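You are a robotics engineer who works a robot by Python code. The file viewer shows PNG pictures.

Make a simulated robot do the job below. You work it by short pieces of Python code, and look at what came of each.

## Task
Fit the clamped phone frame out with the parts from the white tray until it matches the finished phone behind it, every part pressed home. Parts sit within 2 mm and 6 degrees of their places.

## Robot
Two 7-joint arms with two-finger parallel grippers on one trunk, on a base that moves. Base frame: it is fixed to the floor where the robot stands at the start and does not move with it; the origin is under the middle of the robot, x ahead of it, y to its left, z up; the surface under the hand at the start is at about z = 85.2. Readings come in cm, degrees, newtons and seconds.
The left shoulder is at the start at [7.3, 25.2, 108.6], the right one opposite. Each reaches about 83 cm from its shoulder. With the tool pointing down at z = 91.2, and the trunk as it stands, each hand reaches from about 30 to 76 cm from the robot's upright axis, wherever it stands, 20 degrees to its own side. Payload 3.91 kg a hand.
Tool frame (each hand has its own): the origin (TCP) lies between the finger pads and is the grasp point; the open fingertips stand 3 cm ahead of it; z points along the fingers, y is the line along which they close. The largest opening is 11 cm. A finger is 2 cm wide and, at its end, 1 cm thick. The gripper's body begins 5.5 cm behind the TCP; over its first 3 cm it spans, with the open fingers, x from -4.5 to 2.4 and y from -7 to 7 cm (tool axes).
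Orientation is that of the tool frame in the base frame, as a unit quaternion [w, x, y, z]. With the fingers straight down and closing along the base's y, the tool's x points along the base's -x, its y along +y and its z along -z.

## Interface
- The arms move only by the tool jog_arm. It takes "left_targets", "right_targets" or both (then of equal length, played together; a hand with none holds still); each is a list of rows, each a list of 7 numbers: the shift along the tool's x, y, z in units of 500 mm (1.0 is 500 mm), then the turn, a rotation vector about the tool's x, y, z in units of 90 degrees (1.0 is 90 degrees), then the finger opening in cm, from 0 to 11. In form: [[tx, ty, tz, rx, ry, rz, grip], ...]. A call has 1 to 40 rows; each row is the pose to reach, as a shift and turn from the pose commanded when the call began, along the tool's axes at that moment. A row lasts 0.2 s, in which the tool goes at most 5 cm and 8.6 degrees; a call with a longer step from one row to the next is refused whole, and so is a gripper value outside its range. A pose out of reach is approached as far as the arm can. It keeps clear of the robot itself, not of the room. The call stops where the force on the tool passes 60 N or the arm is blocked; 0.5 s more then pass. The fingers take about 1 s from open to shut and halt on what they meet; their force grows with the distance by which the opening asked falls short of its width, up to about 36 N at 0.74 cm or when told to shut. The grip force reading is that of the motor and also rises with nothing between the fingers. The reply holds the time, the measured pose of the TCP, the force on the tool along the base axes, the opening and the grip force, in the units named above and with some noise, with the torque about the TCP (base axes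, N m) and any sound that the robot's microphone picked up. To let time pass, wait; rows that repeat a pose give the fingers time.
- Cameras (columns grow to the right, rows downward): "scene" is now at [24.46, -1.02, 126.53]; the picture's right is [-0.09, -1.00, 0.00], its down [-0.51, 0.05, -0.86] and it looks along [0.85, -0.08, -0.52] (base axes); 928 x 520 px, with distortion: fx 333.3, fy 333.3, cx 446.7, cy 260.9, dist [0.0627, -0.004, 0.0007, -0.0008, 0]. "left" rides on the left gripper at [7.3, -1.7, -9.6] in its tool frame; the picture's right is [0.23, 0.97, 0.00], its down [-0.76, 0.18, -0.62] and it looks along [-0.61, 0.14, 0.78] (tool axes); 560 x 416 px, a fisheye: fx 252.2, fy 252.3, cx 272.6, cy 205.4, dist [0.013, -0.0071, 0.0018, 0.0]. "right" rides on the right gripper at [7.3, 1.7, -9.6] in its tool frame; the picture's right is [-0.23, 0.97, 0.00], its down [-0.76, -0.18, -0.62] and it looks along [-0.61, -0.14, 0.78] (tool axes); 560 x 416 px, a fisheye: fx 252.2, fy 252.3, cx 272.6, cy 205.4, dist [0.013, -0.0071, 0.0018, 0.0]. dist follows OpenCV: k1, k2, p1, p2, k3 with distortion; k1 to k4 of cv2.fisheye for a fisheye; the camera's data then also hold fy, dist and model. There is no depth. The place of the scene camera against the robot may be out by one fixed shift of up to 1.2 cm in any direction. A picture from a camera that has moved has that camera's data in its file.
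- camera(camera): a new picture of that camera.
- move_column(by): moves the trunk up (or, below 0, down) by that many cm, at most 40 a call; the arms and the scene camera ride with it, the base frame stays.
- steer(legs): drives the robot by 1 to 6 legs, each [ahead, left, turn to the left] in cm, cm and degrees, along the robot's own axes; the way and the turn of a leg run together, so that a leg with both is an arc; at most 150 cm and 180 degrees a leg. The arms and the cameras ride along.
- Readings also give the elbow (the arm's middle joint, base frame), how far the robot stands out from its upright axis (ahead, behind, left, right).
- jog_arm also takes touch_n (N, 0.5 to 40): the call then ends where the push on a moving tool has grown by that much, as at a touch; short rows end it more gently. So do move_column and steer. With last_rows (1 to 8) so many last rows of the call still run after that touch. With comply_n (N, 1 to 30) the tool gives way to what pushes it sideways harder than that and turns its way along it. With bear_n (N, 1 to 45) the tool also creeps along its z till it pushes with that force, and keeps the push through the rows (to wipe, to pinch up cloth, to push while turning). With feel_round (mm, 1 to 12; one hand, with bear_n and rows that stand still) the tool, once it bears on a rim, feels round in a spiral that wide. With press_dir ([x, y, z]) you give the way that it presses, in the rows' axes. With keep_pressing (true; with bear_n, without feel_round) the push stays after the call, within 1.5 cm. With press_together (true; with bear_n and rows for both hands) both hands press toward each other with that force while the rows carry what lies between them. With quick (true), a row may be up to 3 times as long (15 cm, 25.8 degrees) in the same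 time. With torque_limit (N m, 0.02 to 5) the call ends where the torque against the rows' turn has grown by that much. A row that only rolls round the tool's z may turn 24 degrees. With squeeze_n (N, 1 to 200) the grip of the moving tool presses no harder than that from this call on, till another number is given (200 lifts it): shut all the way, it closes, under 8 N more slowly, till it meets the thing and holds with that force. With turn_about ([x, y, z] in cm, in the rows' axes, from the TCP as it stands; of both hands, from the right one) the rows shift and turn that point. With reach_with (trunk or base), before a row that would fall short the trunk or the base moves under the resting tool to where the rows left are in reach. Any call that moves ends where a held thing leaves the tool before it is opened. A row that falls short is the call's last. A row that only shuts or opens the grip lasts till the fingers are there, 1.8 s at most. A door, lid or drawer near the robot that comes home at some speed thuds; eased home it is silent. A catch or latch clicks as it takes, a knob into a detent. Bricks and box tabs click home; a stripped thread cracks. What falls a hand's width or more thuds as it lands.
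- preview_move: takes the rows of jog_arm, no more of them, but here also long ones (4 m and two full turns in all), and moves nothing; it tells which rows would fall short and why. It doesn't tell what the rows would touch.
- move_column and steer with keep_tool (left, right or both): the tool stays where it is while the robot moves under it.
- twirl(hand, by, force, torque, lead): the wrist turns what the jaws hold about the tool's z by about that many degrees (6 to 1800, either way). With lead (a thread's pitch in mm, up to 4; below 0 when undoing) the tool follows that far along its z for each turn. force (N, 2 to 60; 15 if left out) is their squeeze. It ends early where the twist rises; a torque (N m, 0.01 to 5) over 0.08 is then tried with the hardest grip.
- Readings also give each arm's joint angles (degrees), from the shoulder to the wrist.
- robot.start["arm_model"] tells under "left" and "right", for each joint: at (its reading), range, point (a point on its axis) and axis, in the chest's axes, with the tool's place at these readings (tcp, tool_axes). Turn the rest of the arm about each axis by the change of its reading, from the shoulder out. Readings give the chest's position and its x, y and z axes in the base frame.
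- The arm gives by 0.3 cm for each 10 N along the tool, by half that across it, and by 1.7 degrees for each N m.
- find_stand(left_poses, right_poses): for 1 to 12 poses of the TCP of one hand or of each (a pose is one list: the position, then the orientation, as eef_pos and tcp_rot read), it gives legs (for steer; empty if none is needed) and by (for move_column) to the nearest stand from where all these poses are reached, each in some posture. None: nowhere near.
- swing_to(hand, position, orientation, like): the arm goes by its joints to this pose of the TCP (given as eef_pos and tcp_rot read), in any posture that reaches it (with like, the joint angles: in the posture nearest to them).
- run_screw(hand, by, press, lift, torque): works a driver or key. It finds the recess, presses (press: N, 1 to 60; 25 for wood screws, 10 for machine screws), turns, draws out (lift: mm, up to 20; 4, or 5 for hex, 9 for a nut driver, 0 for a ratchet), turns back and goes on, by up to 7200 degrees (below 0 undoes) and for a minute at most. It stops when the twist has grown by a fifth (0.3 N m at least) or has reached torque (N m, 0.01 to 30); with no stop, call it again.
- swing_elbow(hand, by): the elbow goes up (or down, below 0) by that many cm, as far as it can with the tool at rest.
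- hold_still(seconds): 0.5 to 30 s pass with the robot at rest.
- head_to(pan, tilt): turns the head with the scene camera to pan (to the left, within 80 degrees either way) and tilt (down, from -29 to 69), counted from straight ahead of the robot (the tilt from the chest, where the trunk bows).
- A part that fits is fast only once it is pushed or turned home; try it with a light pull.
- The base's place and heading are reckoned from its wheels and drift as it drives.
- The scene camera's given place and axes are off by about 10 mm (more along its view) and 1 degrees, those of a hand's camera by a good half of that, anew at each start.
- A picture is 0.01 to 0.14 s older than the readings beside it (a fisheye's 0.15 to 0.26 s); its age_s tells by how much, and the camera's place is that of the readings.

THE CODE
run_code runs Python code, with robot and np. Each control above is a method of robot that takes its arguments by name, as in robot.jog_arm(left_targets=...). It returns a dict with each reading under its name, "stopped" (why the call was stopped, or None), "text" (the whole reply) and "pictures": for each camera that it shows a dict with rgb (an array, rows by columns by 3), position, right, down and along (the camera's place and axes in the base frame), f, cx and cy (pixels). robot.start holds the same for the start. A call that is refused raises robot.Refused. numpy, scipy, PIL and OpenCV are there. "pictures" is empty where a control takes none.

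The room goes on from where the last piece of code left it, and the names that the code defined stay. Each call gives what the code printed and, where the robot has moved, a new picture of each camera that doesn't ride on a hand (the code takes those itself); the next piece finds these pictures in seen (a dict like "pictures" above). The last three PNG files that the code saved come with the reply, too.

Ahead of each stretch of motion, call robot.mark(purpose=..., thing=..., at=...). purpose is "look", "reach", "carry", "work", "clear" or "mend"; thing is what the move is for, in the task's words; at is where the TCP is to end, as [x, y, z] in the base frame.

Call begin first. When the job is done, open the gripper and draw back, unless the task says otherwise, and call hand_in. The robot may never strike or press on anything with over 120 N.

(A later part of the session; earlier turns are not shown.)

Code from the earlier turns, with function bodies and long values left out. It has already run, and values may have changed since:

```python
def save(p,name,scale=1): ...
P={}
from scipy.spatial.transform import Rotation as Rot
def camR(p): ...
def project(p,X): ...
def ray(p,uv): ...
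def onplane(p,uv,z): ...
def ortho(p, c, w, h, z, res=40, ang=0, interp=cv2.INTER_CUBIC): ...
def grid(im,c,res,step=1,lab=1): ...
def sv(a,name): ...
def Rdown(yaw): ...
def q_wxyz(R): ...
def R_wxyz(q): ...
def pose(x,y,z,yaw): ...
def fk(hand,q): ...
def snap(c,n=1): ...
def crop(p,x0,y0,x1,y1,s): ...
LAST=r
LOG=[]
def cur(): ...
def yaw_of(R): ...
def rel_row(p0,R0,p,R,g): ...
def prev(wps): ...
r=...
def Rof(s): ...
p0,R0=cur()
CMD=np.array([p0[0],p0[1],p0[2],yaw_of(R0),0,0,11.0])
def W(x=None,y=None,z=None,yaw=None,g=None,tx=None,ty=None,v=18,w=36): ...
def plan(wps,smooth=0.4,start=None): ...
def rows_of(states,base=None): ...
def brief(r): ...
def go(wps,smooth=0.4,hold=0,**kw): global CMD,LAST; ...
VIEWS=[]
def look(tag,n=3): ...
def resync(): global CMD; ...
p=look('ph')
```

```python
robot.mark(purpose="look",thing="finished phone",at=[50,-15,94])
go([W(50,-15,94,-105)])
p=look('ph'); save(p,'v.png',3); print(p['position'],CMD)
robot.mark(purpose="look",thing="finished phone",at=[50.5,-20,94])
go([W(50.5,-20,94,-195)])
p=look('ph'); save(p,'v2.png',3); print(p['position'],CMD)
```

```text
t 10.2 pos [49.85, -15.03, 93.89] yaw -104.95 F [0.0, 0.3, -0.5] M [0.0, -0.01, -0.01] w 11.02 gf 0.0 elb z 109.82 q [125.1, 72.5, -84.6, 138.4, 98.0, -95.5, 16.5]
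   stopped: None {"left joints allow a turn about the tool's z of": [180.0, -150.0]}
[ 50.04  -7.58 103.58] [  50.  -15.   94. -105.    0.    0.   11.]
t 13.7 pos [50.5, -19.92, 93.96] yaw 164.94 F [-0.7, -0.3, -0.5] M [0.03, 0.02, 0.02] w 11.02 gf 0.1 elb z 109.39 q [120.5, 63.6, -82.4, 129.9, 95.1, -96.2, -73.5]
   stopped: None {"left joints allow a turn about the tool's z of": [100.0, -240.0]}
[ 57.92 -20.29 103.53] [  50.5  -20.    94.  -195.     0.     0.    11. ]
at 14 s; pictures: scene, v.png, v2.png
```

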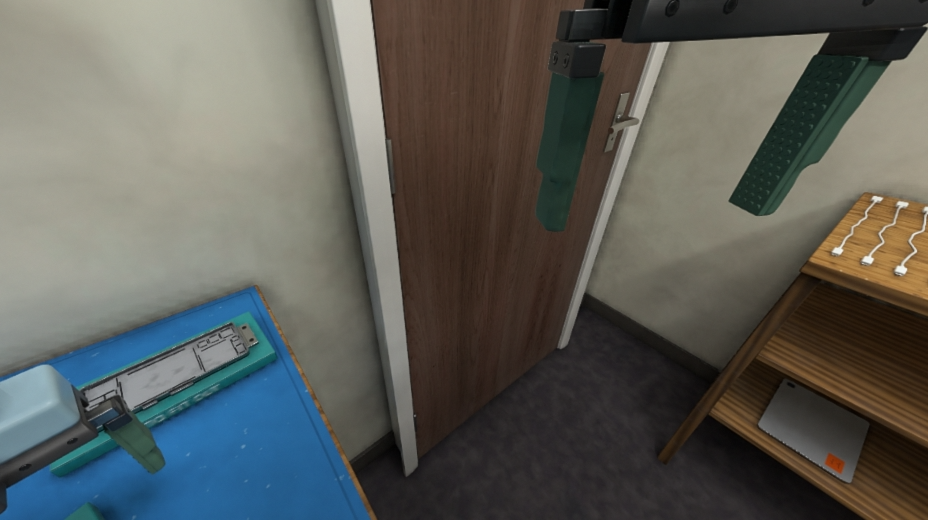

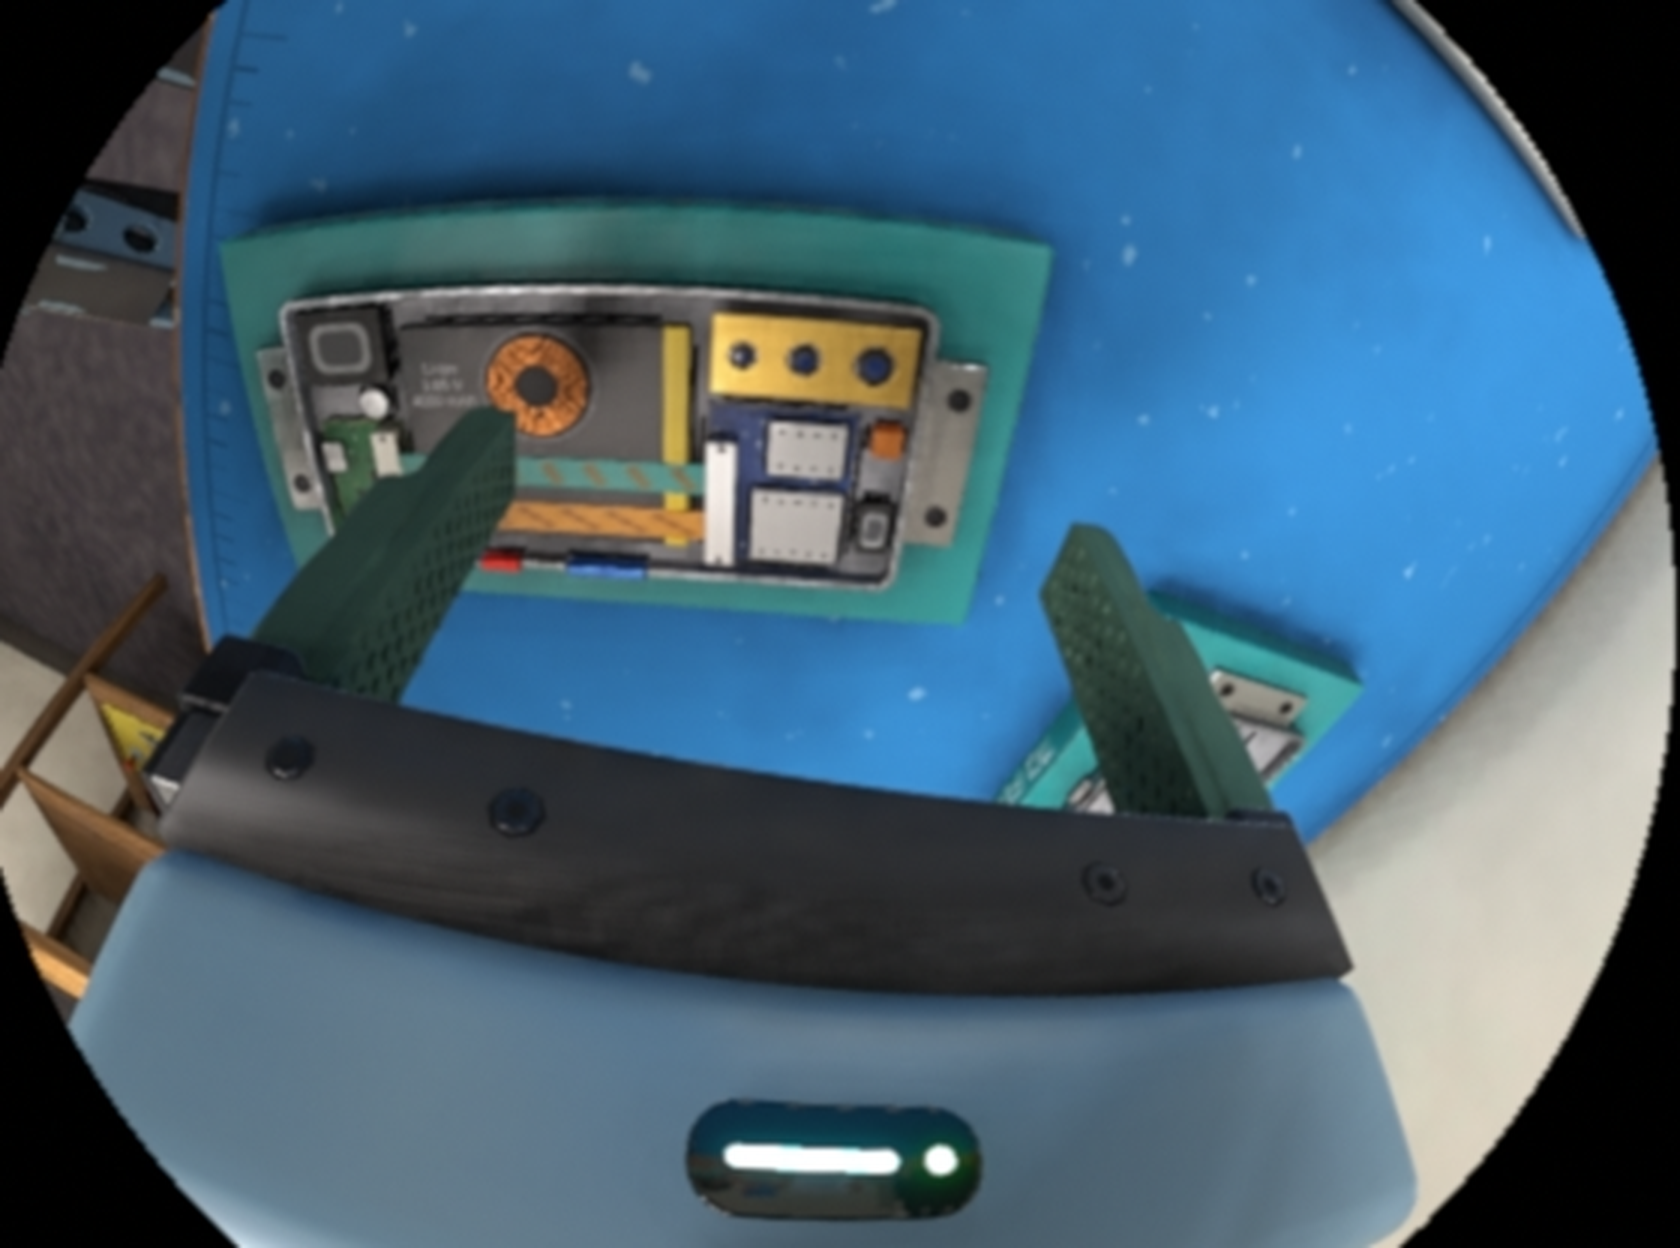

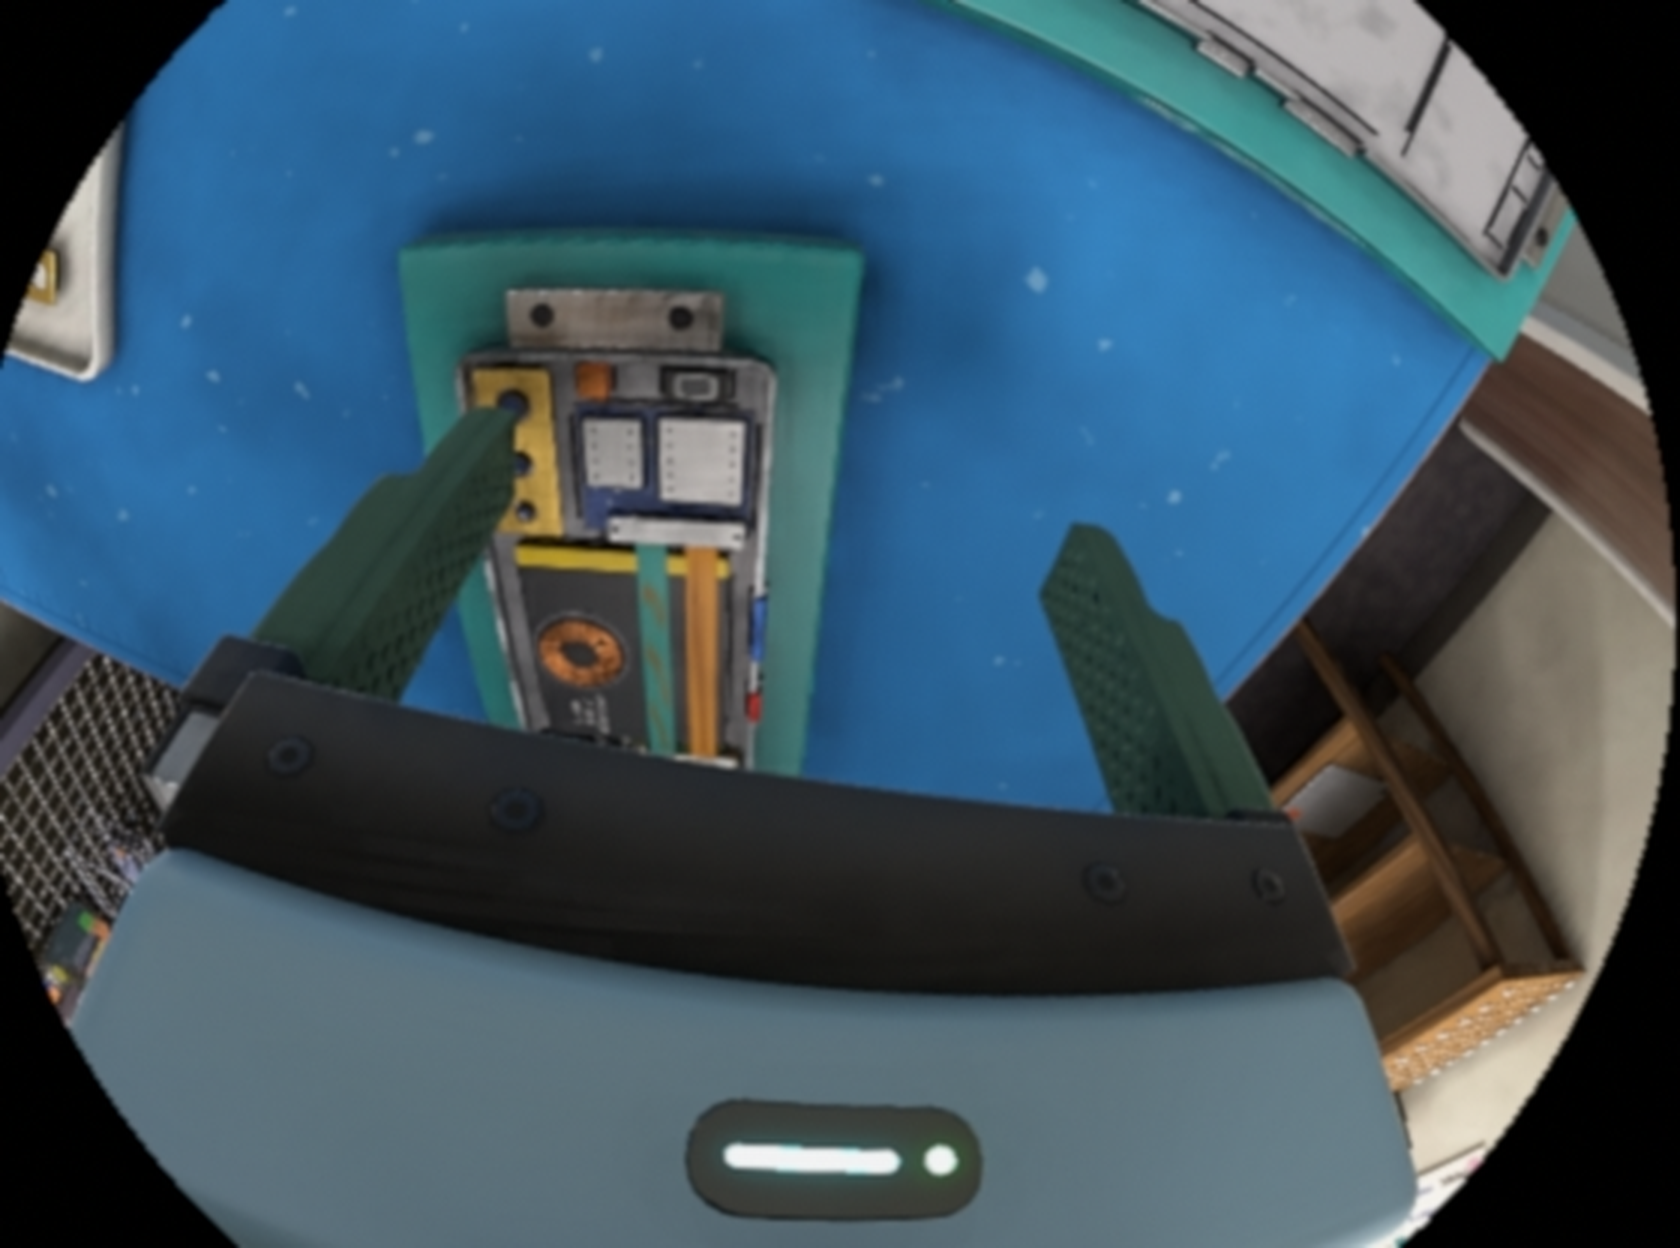

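```python
robot.mark(purpose="look",thing="clamped phone frame",at=[63,-32,95])
go([W(63,-32,95,-120)])
p=look('fr'); save(p,'v.png',3); print(p['position'],CMD)
sv(ortho(p,(63,-33),14,24,87.5,45,ang=-110),'o1.png')
```

```text
t 16.8 pos [62.87, -31.9, 94.88] yaw -120.10 F [-0.2, -0.5, -0.1] M [-0.01, 0.0, -0.01] w 11.02 gf 0.0 elb z 109.9 q [121.2, 48.2, -83.8, 89.2, 90.8, -97.2, -24.0]
   stopped: None {"left joints allow a turn about the tool's z of": [140.0, -190.0]}
[ 64.91 -24.79 104.39] [  63.  -32.   95. -120.    0.    0.   11.]
at 17 s; pictures: scene, v.png, o1.png
```

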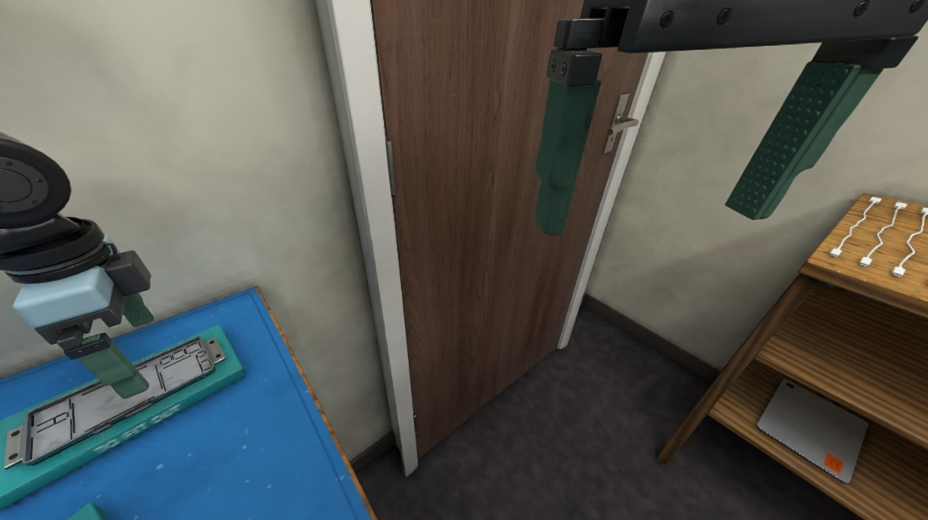

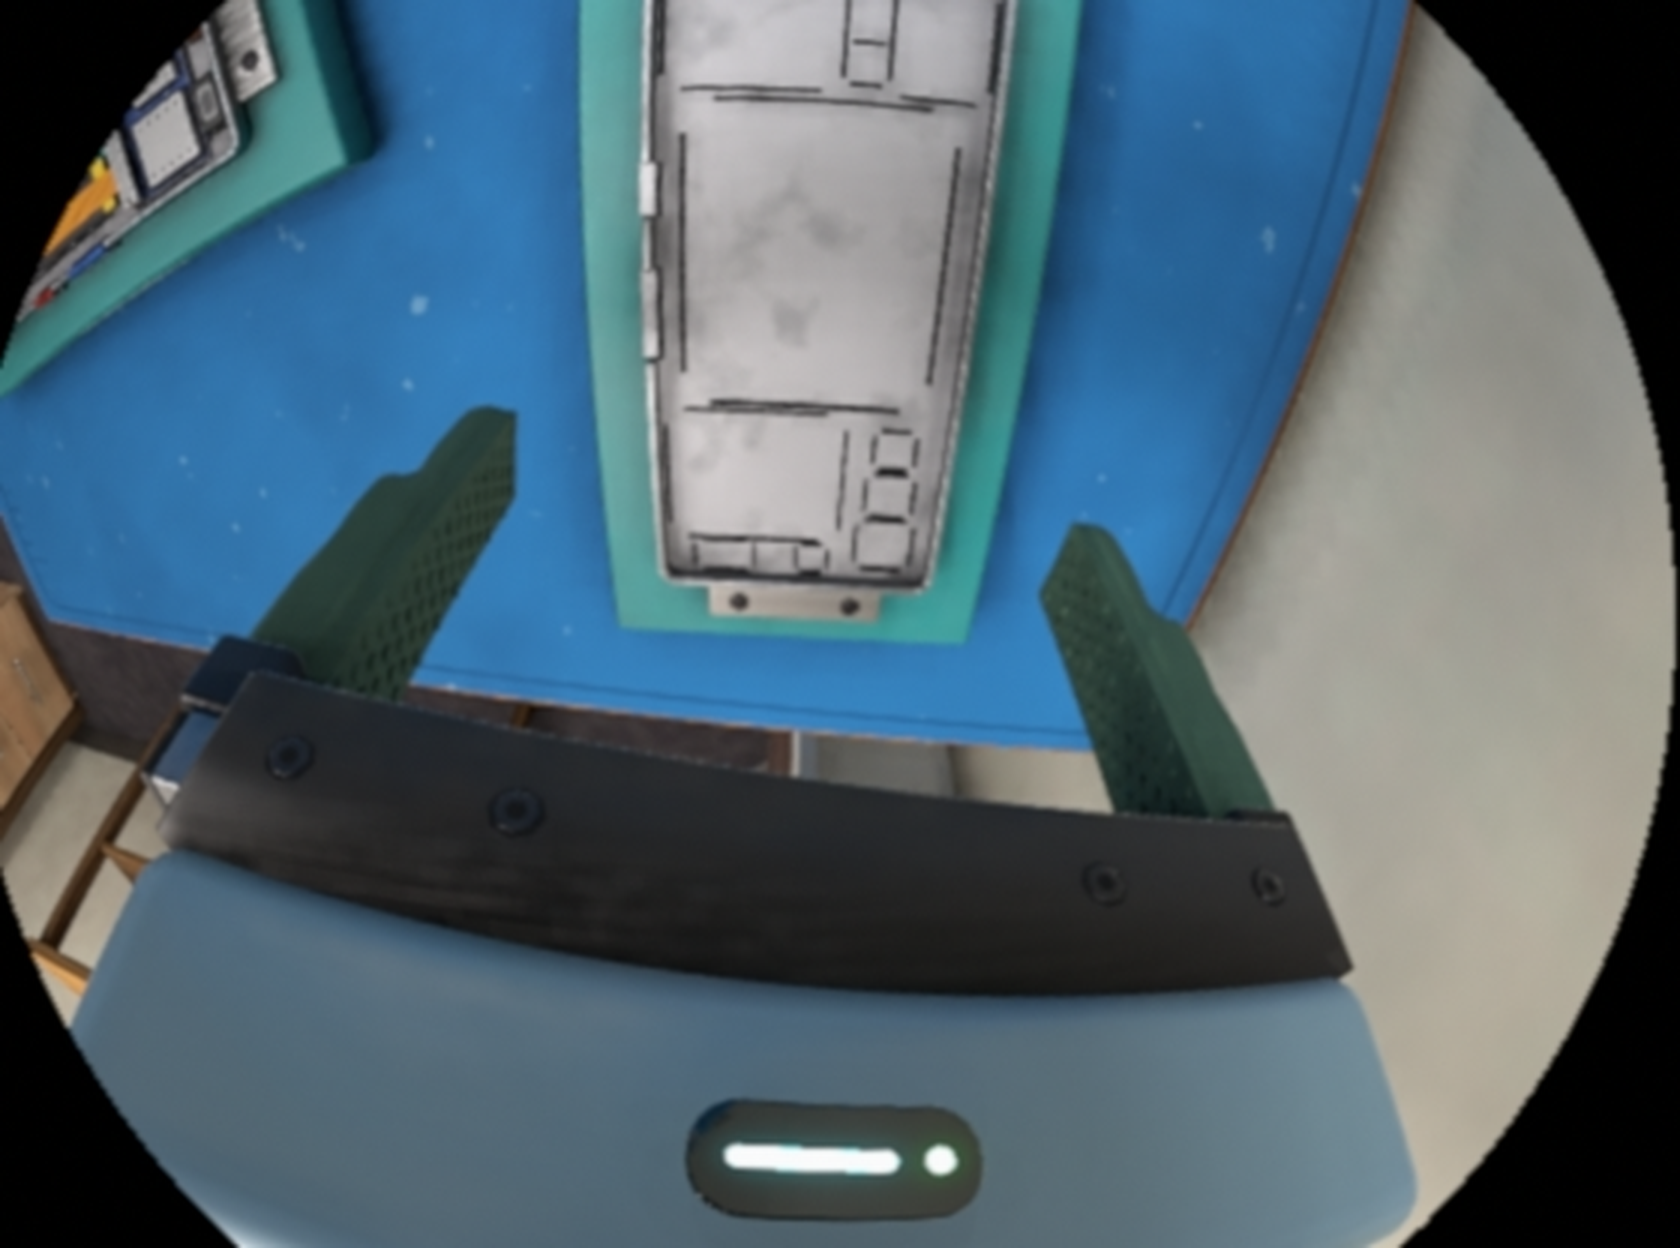

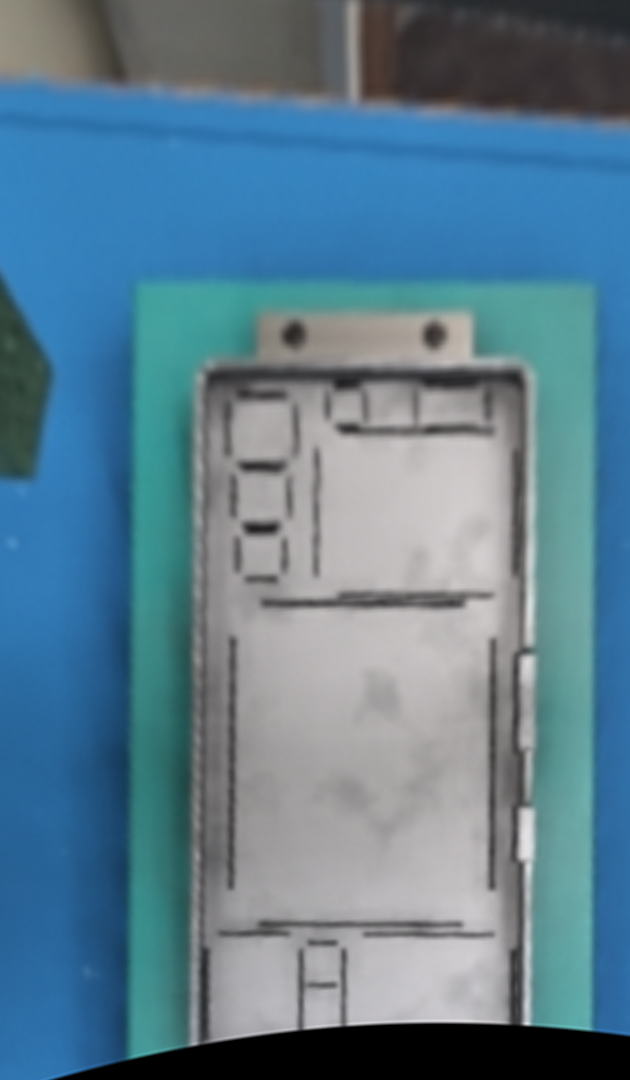

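```python
print(LOG[-1]['text'])
a=grid(ortho(P['l1'],(60,-28),44,36,86.8,20),(60,-28),20,2)
b=grid(ortho(VIEWS[4],(60,-28),44,36,86.8,20),(60,-28),20,2)
c=grid(ortho(VIEWS[3],(60,-28),44,36,86.8,20),(60,-28),20,2)
ps,_=snap('scene',2)
d=grid(ortho(ps,(60,-28),44,36,86.8,20),(60,-28),20,2)
sv(np.vstack([np.hstack([a,b]),np.hstack([c,d])]),'cmp.png')
```

```text
t: 16.8
left_eef_pos: [62.87, -31.9, 94.88]
left_tcp_rot: [-0.003, 0.866, 0.499, 0.0]
left_wrist_force: [-0.2, -0.5, -0.1]
left_moment: [-0.01, 0.0, -0.01]
left_width: 11.02
left_grip_force: 0.0
left_joint angles: [121.2, 48.2, -83.8, 89.2, 90.8, -97.2, -24.0]
left_elbow: [63.19, -1.28, 109.9]
right_eef_pos: [15.64, -45.07, 118.64]
right_tcp_rot: [0.0, 0.462, 0.887, 0.001]
right_wrist_force: [0.1, -0.5, -0.3]
right_moment: [0.04, 0.02, 0.01]
right_width: 11.01
right_grip_force: 0.2
right_joint angles: [148.0, 35.8, -73.1, 103.5, -57.6, 114.5, -101.5]
right_elbow: [-10.67, -53.5, 123.47]
left joints allow a turn about the tool's z of: [140.0, -190.0]
trunk travel left (down, up): [-35.5, 15.9]
robot x, y, heading: [5.83, -3.54, -54.9]
stands out: [63.3, 30.4, 55.1, 49.5]
chest position: [8.77, -7.53, 110.47]
chest axes: [[0.4952, -0.7083, -0.5032], [0.8196, 0.573, 0.0], [0.2883, -0.4124, 0.8642]]
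head pan, tilt: [-7.8, 36.0]
at 17 s; pictures: cmp.png
```

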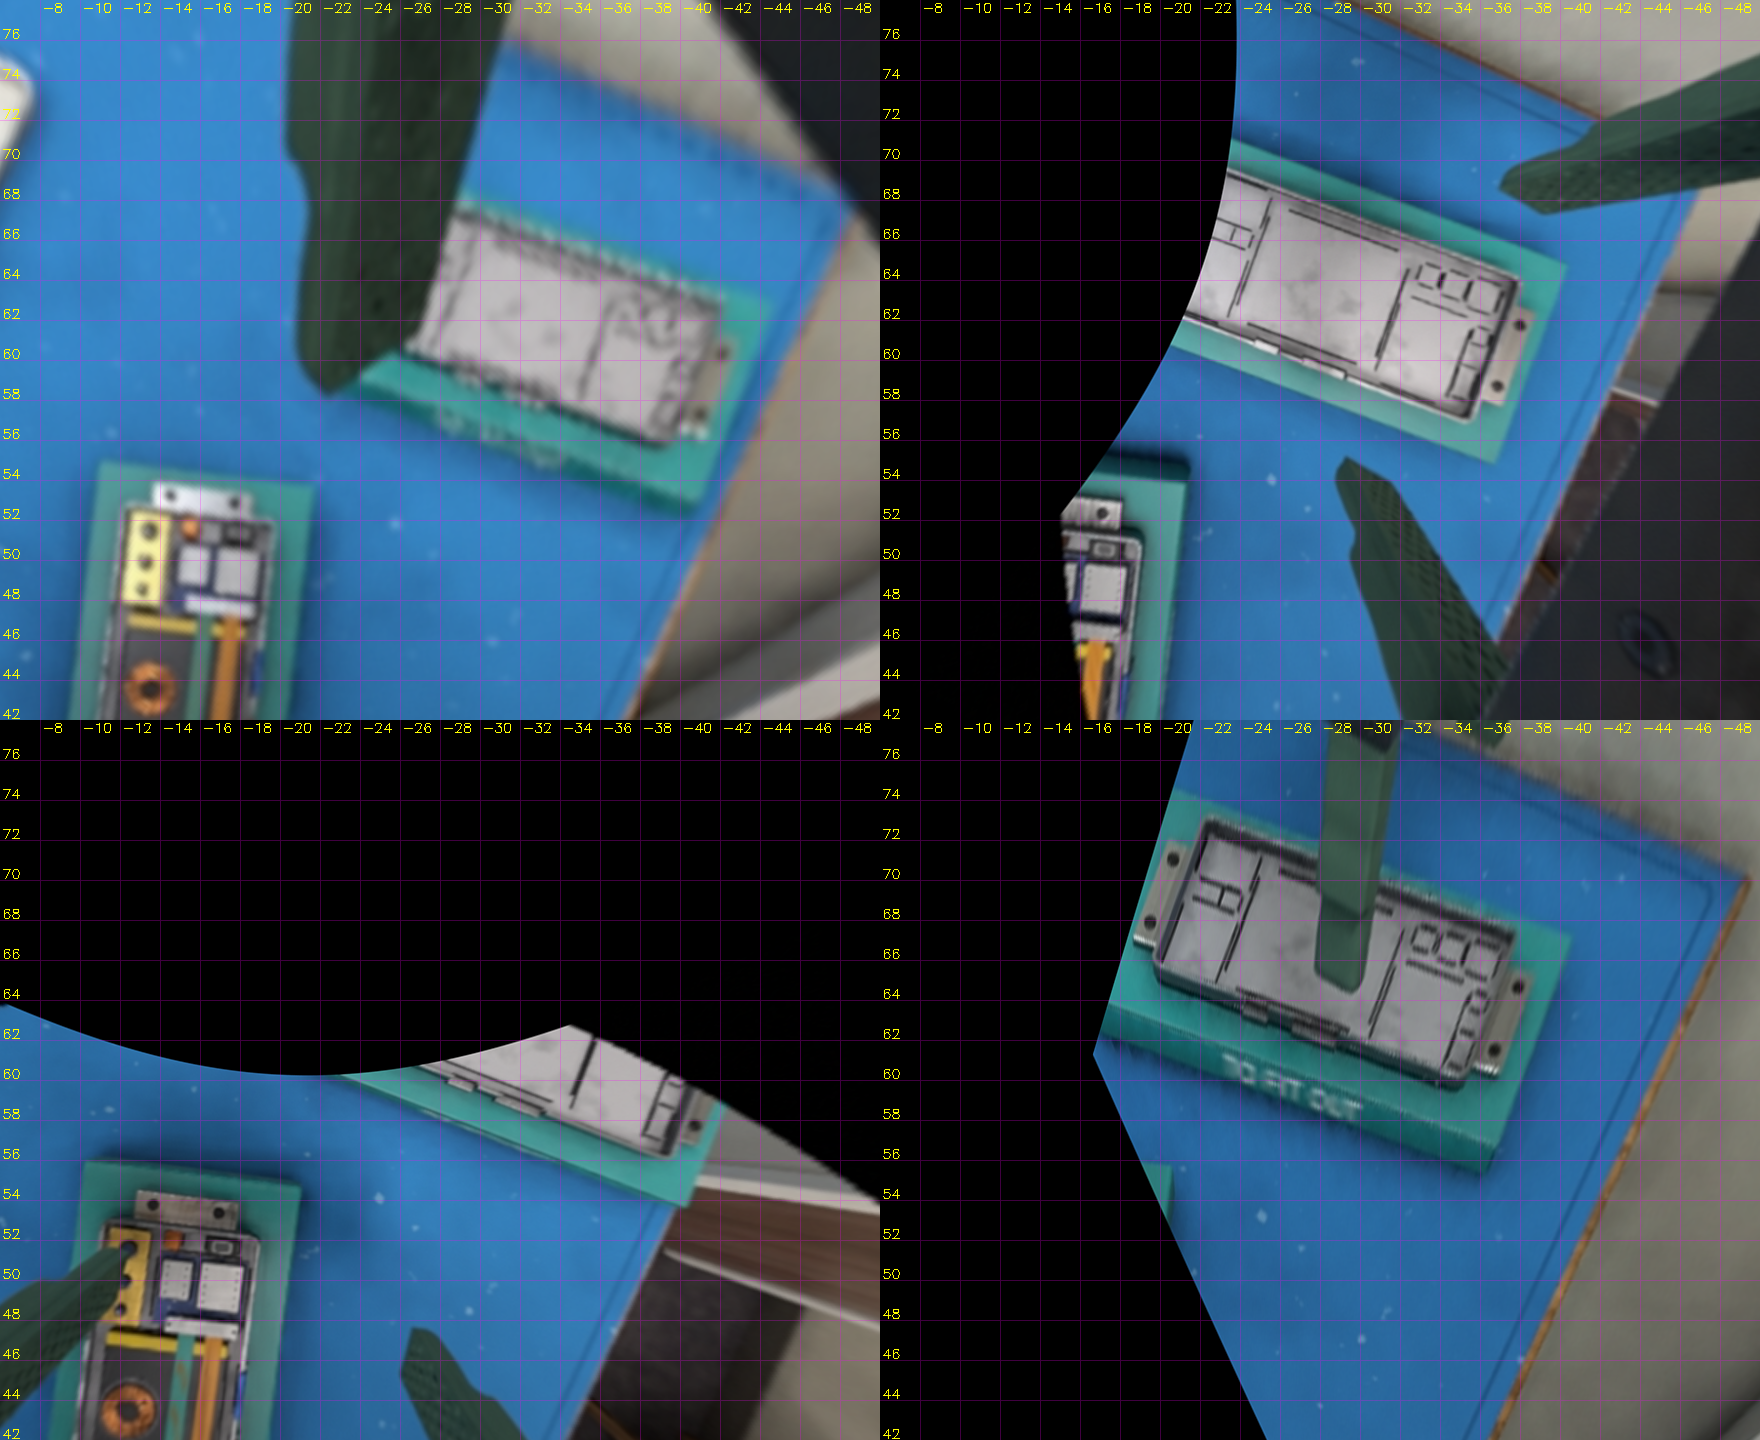

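```python
robot.mark(purpose="look",thing="clamped phone frame",at=[63.5,-35,93])
go([W(63.5,-35,93,-70)])
p=look('fr'); save(p,'v.png',3); print(p['position'],CMD)
go([W(66,-27,93,-20)])
p=look('fr'); save(p,'v2.png',3); print(p['position'],CMD)
r=robot.head_to(pan=50,tilt=42); print(r['head pan, tilt'],r['stopped'],[l for l in r['text'].split('\n') if 'cut' in l]); LAST=r
sv(ortho(p,(64.5,-28.5),14,24,86.8,45,ang=-110),'o1.png')
```

```text
t 18.9 pos [63.37, -34.96, 92.81] yaw -69.89 F [-0.3, 0.0, -0.1] M [-0.01, 0.03, -0.01] w 11.02 gf 0.1 elb z 109.23 q [121.3, 43.2, -85.6, 82.1, 89.7, -95.1, 24.0]
   stopped: None {"left joints allow a turn about the tool's z of": [190.0, -140.0]}
[ 59.31 -28.8  102.56] [ 63.5 -35.   93.  -70.    0.    0.   11. ]
t 20.9 pos [65.87, -26.92, 92.76] yaw -19.92 F [-0.3, 0.9, -0.5] M [0.01, 0.01, 0.01] w 11.02 gf 0.0 elb z 109.07 q [119.9, 57.2, -83.9, 94.0, 89.9, -95.4, 71.9]
   stopped: None {"left joints allow a turn about the tool's z of": [240.0, -100.0]}
[ 58.49 -26.07 102.57] [ 66. -27.  93. -20.   0.   0.  11.]
[50.0, 42.0] None []
at 23 s; pictures: scene, v.png, v2.png, o1.png
```

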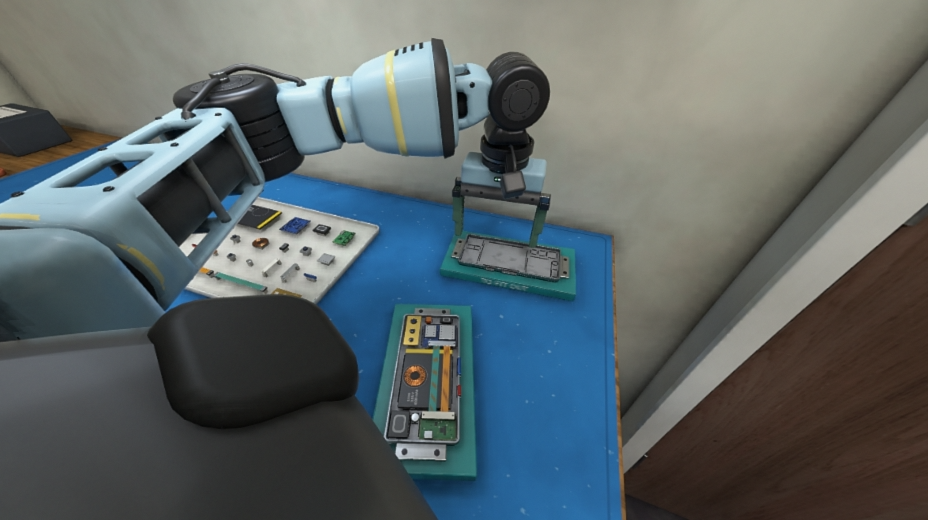

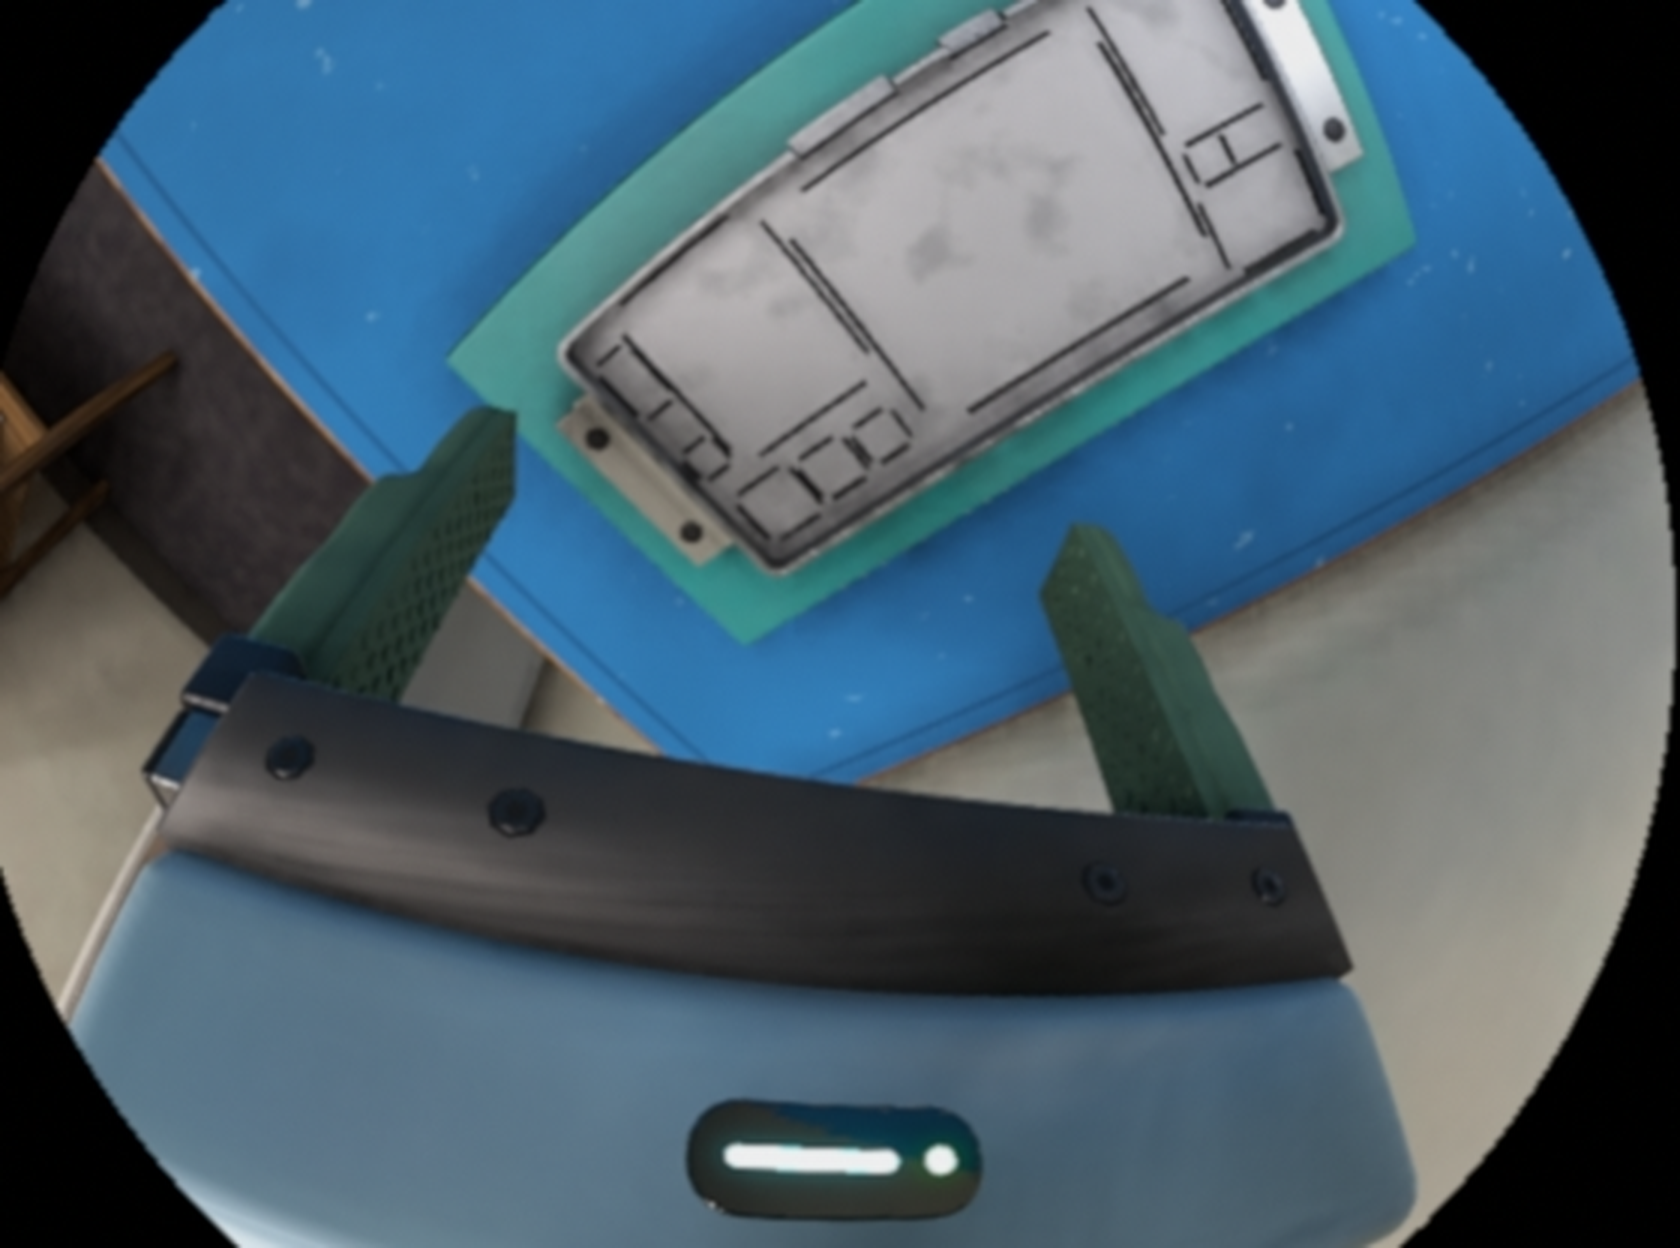

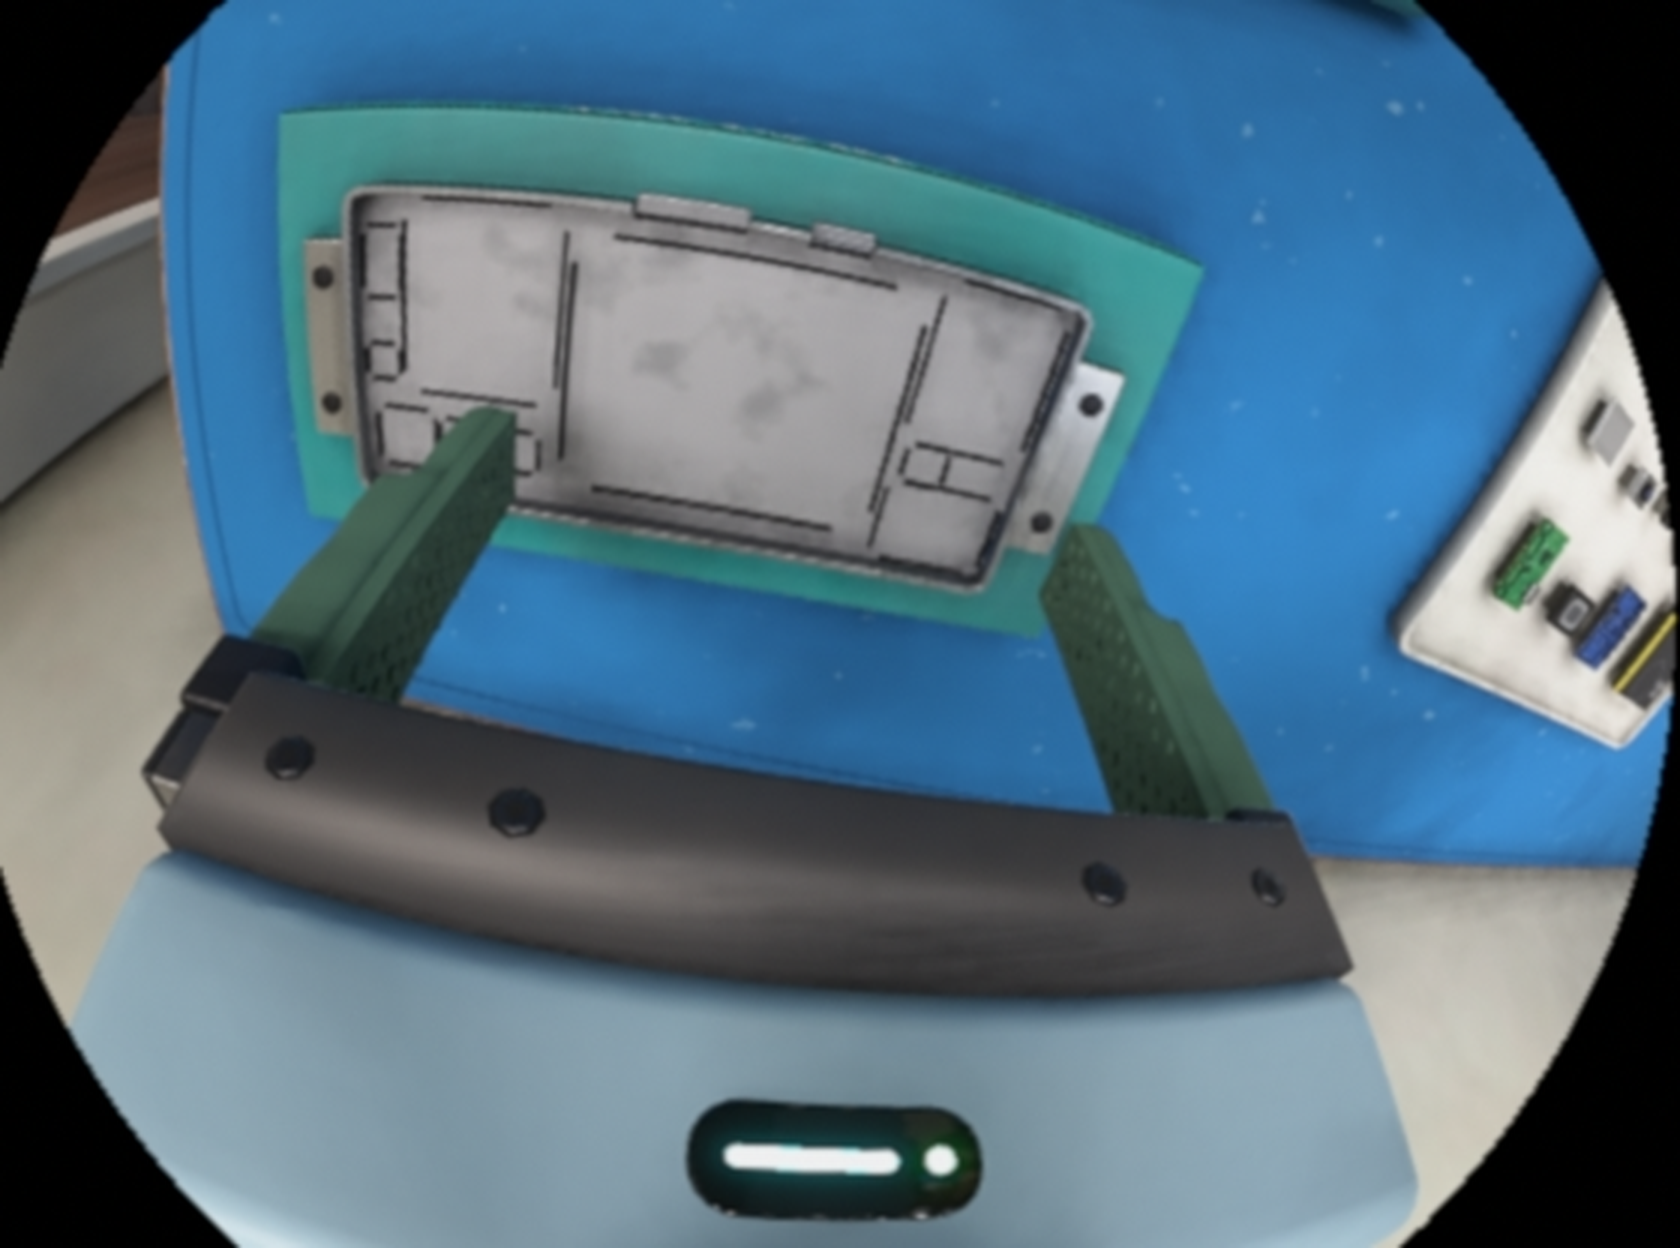

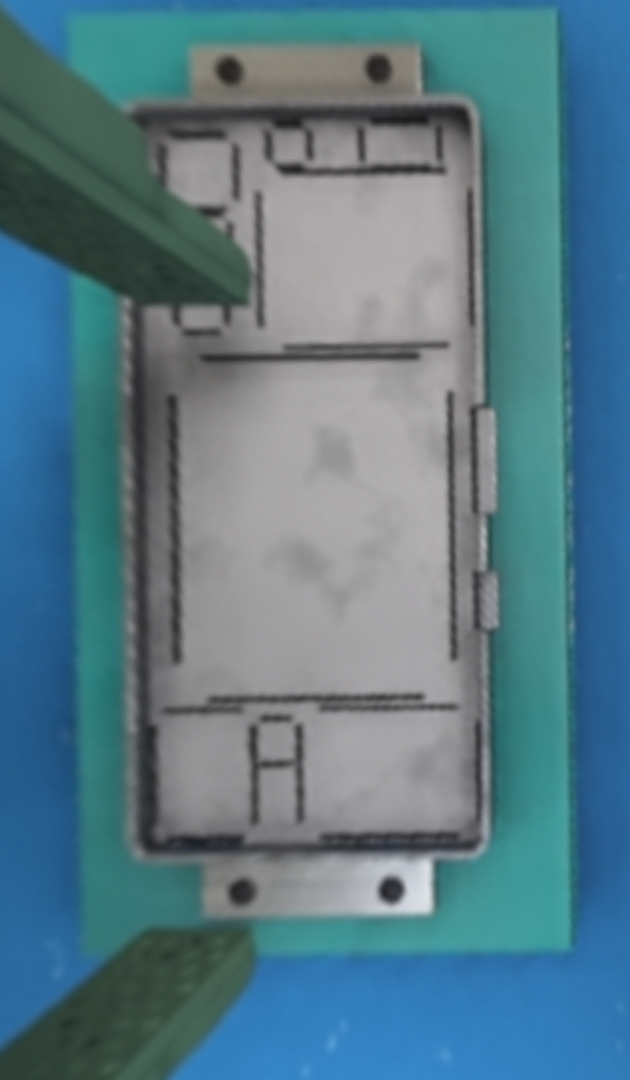

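```python
ps,_=snap('scene',4); P['s2']=ps
robot.mark(purpose="look",thing="parts in the white tray",at=[71,3,92.5])
go([W(71,3,92.5,-25)])
p=look('tr'); save(p,'v.png',3); print(p['position'],CMD)
robot.mark(purpose="look",thing="parts in the white tray",at=[76,14,92.5])
go([W(76,14,92.5,-40)])
p=look('tr'); save(p,'v2.png',3); print(p['position'],CMD)
```

```text
t 25.1 pos [70.91, 3.03, 92.6] yaw -24.96 F [-0.5, 0.0, 0.6] M [0.02, -0.01, 0.01] w 11.02 gf 0.1 elb z 108.88 q [116.9, 105.2, -80.8, 112.8, 93.0, -94.2, 38.0]
   stopped: None {"left joints allow a turn about the tool's z of": [210.0, -130.0]}
[ 63.5    4.55 102.11] [ 71.    3.   92.5 -25.    0.    0.   11. ]
t 26.8 pos [75.8, 13.85, 92.47] yaw -40.13 F [-0.3, 0.6, -0.1] M [-0.01, 0.0, -0.02] w 11.02 gf 0.0 elb z 109.55 q [116.2, 112.9, -81.6, 98.8, 92.7, -93.7, 1.1]
   stopped: None {"left joints allow a turn about the tool's z of": [170.0, -170.0]}
[ 69.12  17.36 102.12] [ 76.   14.   92.5 -40.    0.    0.   11. ]
at 27 s; pictures: scene, v.png, v2.png
```

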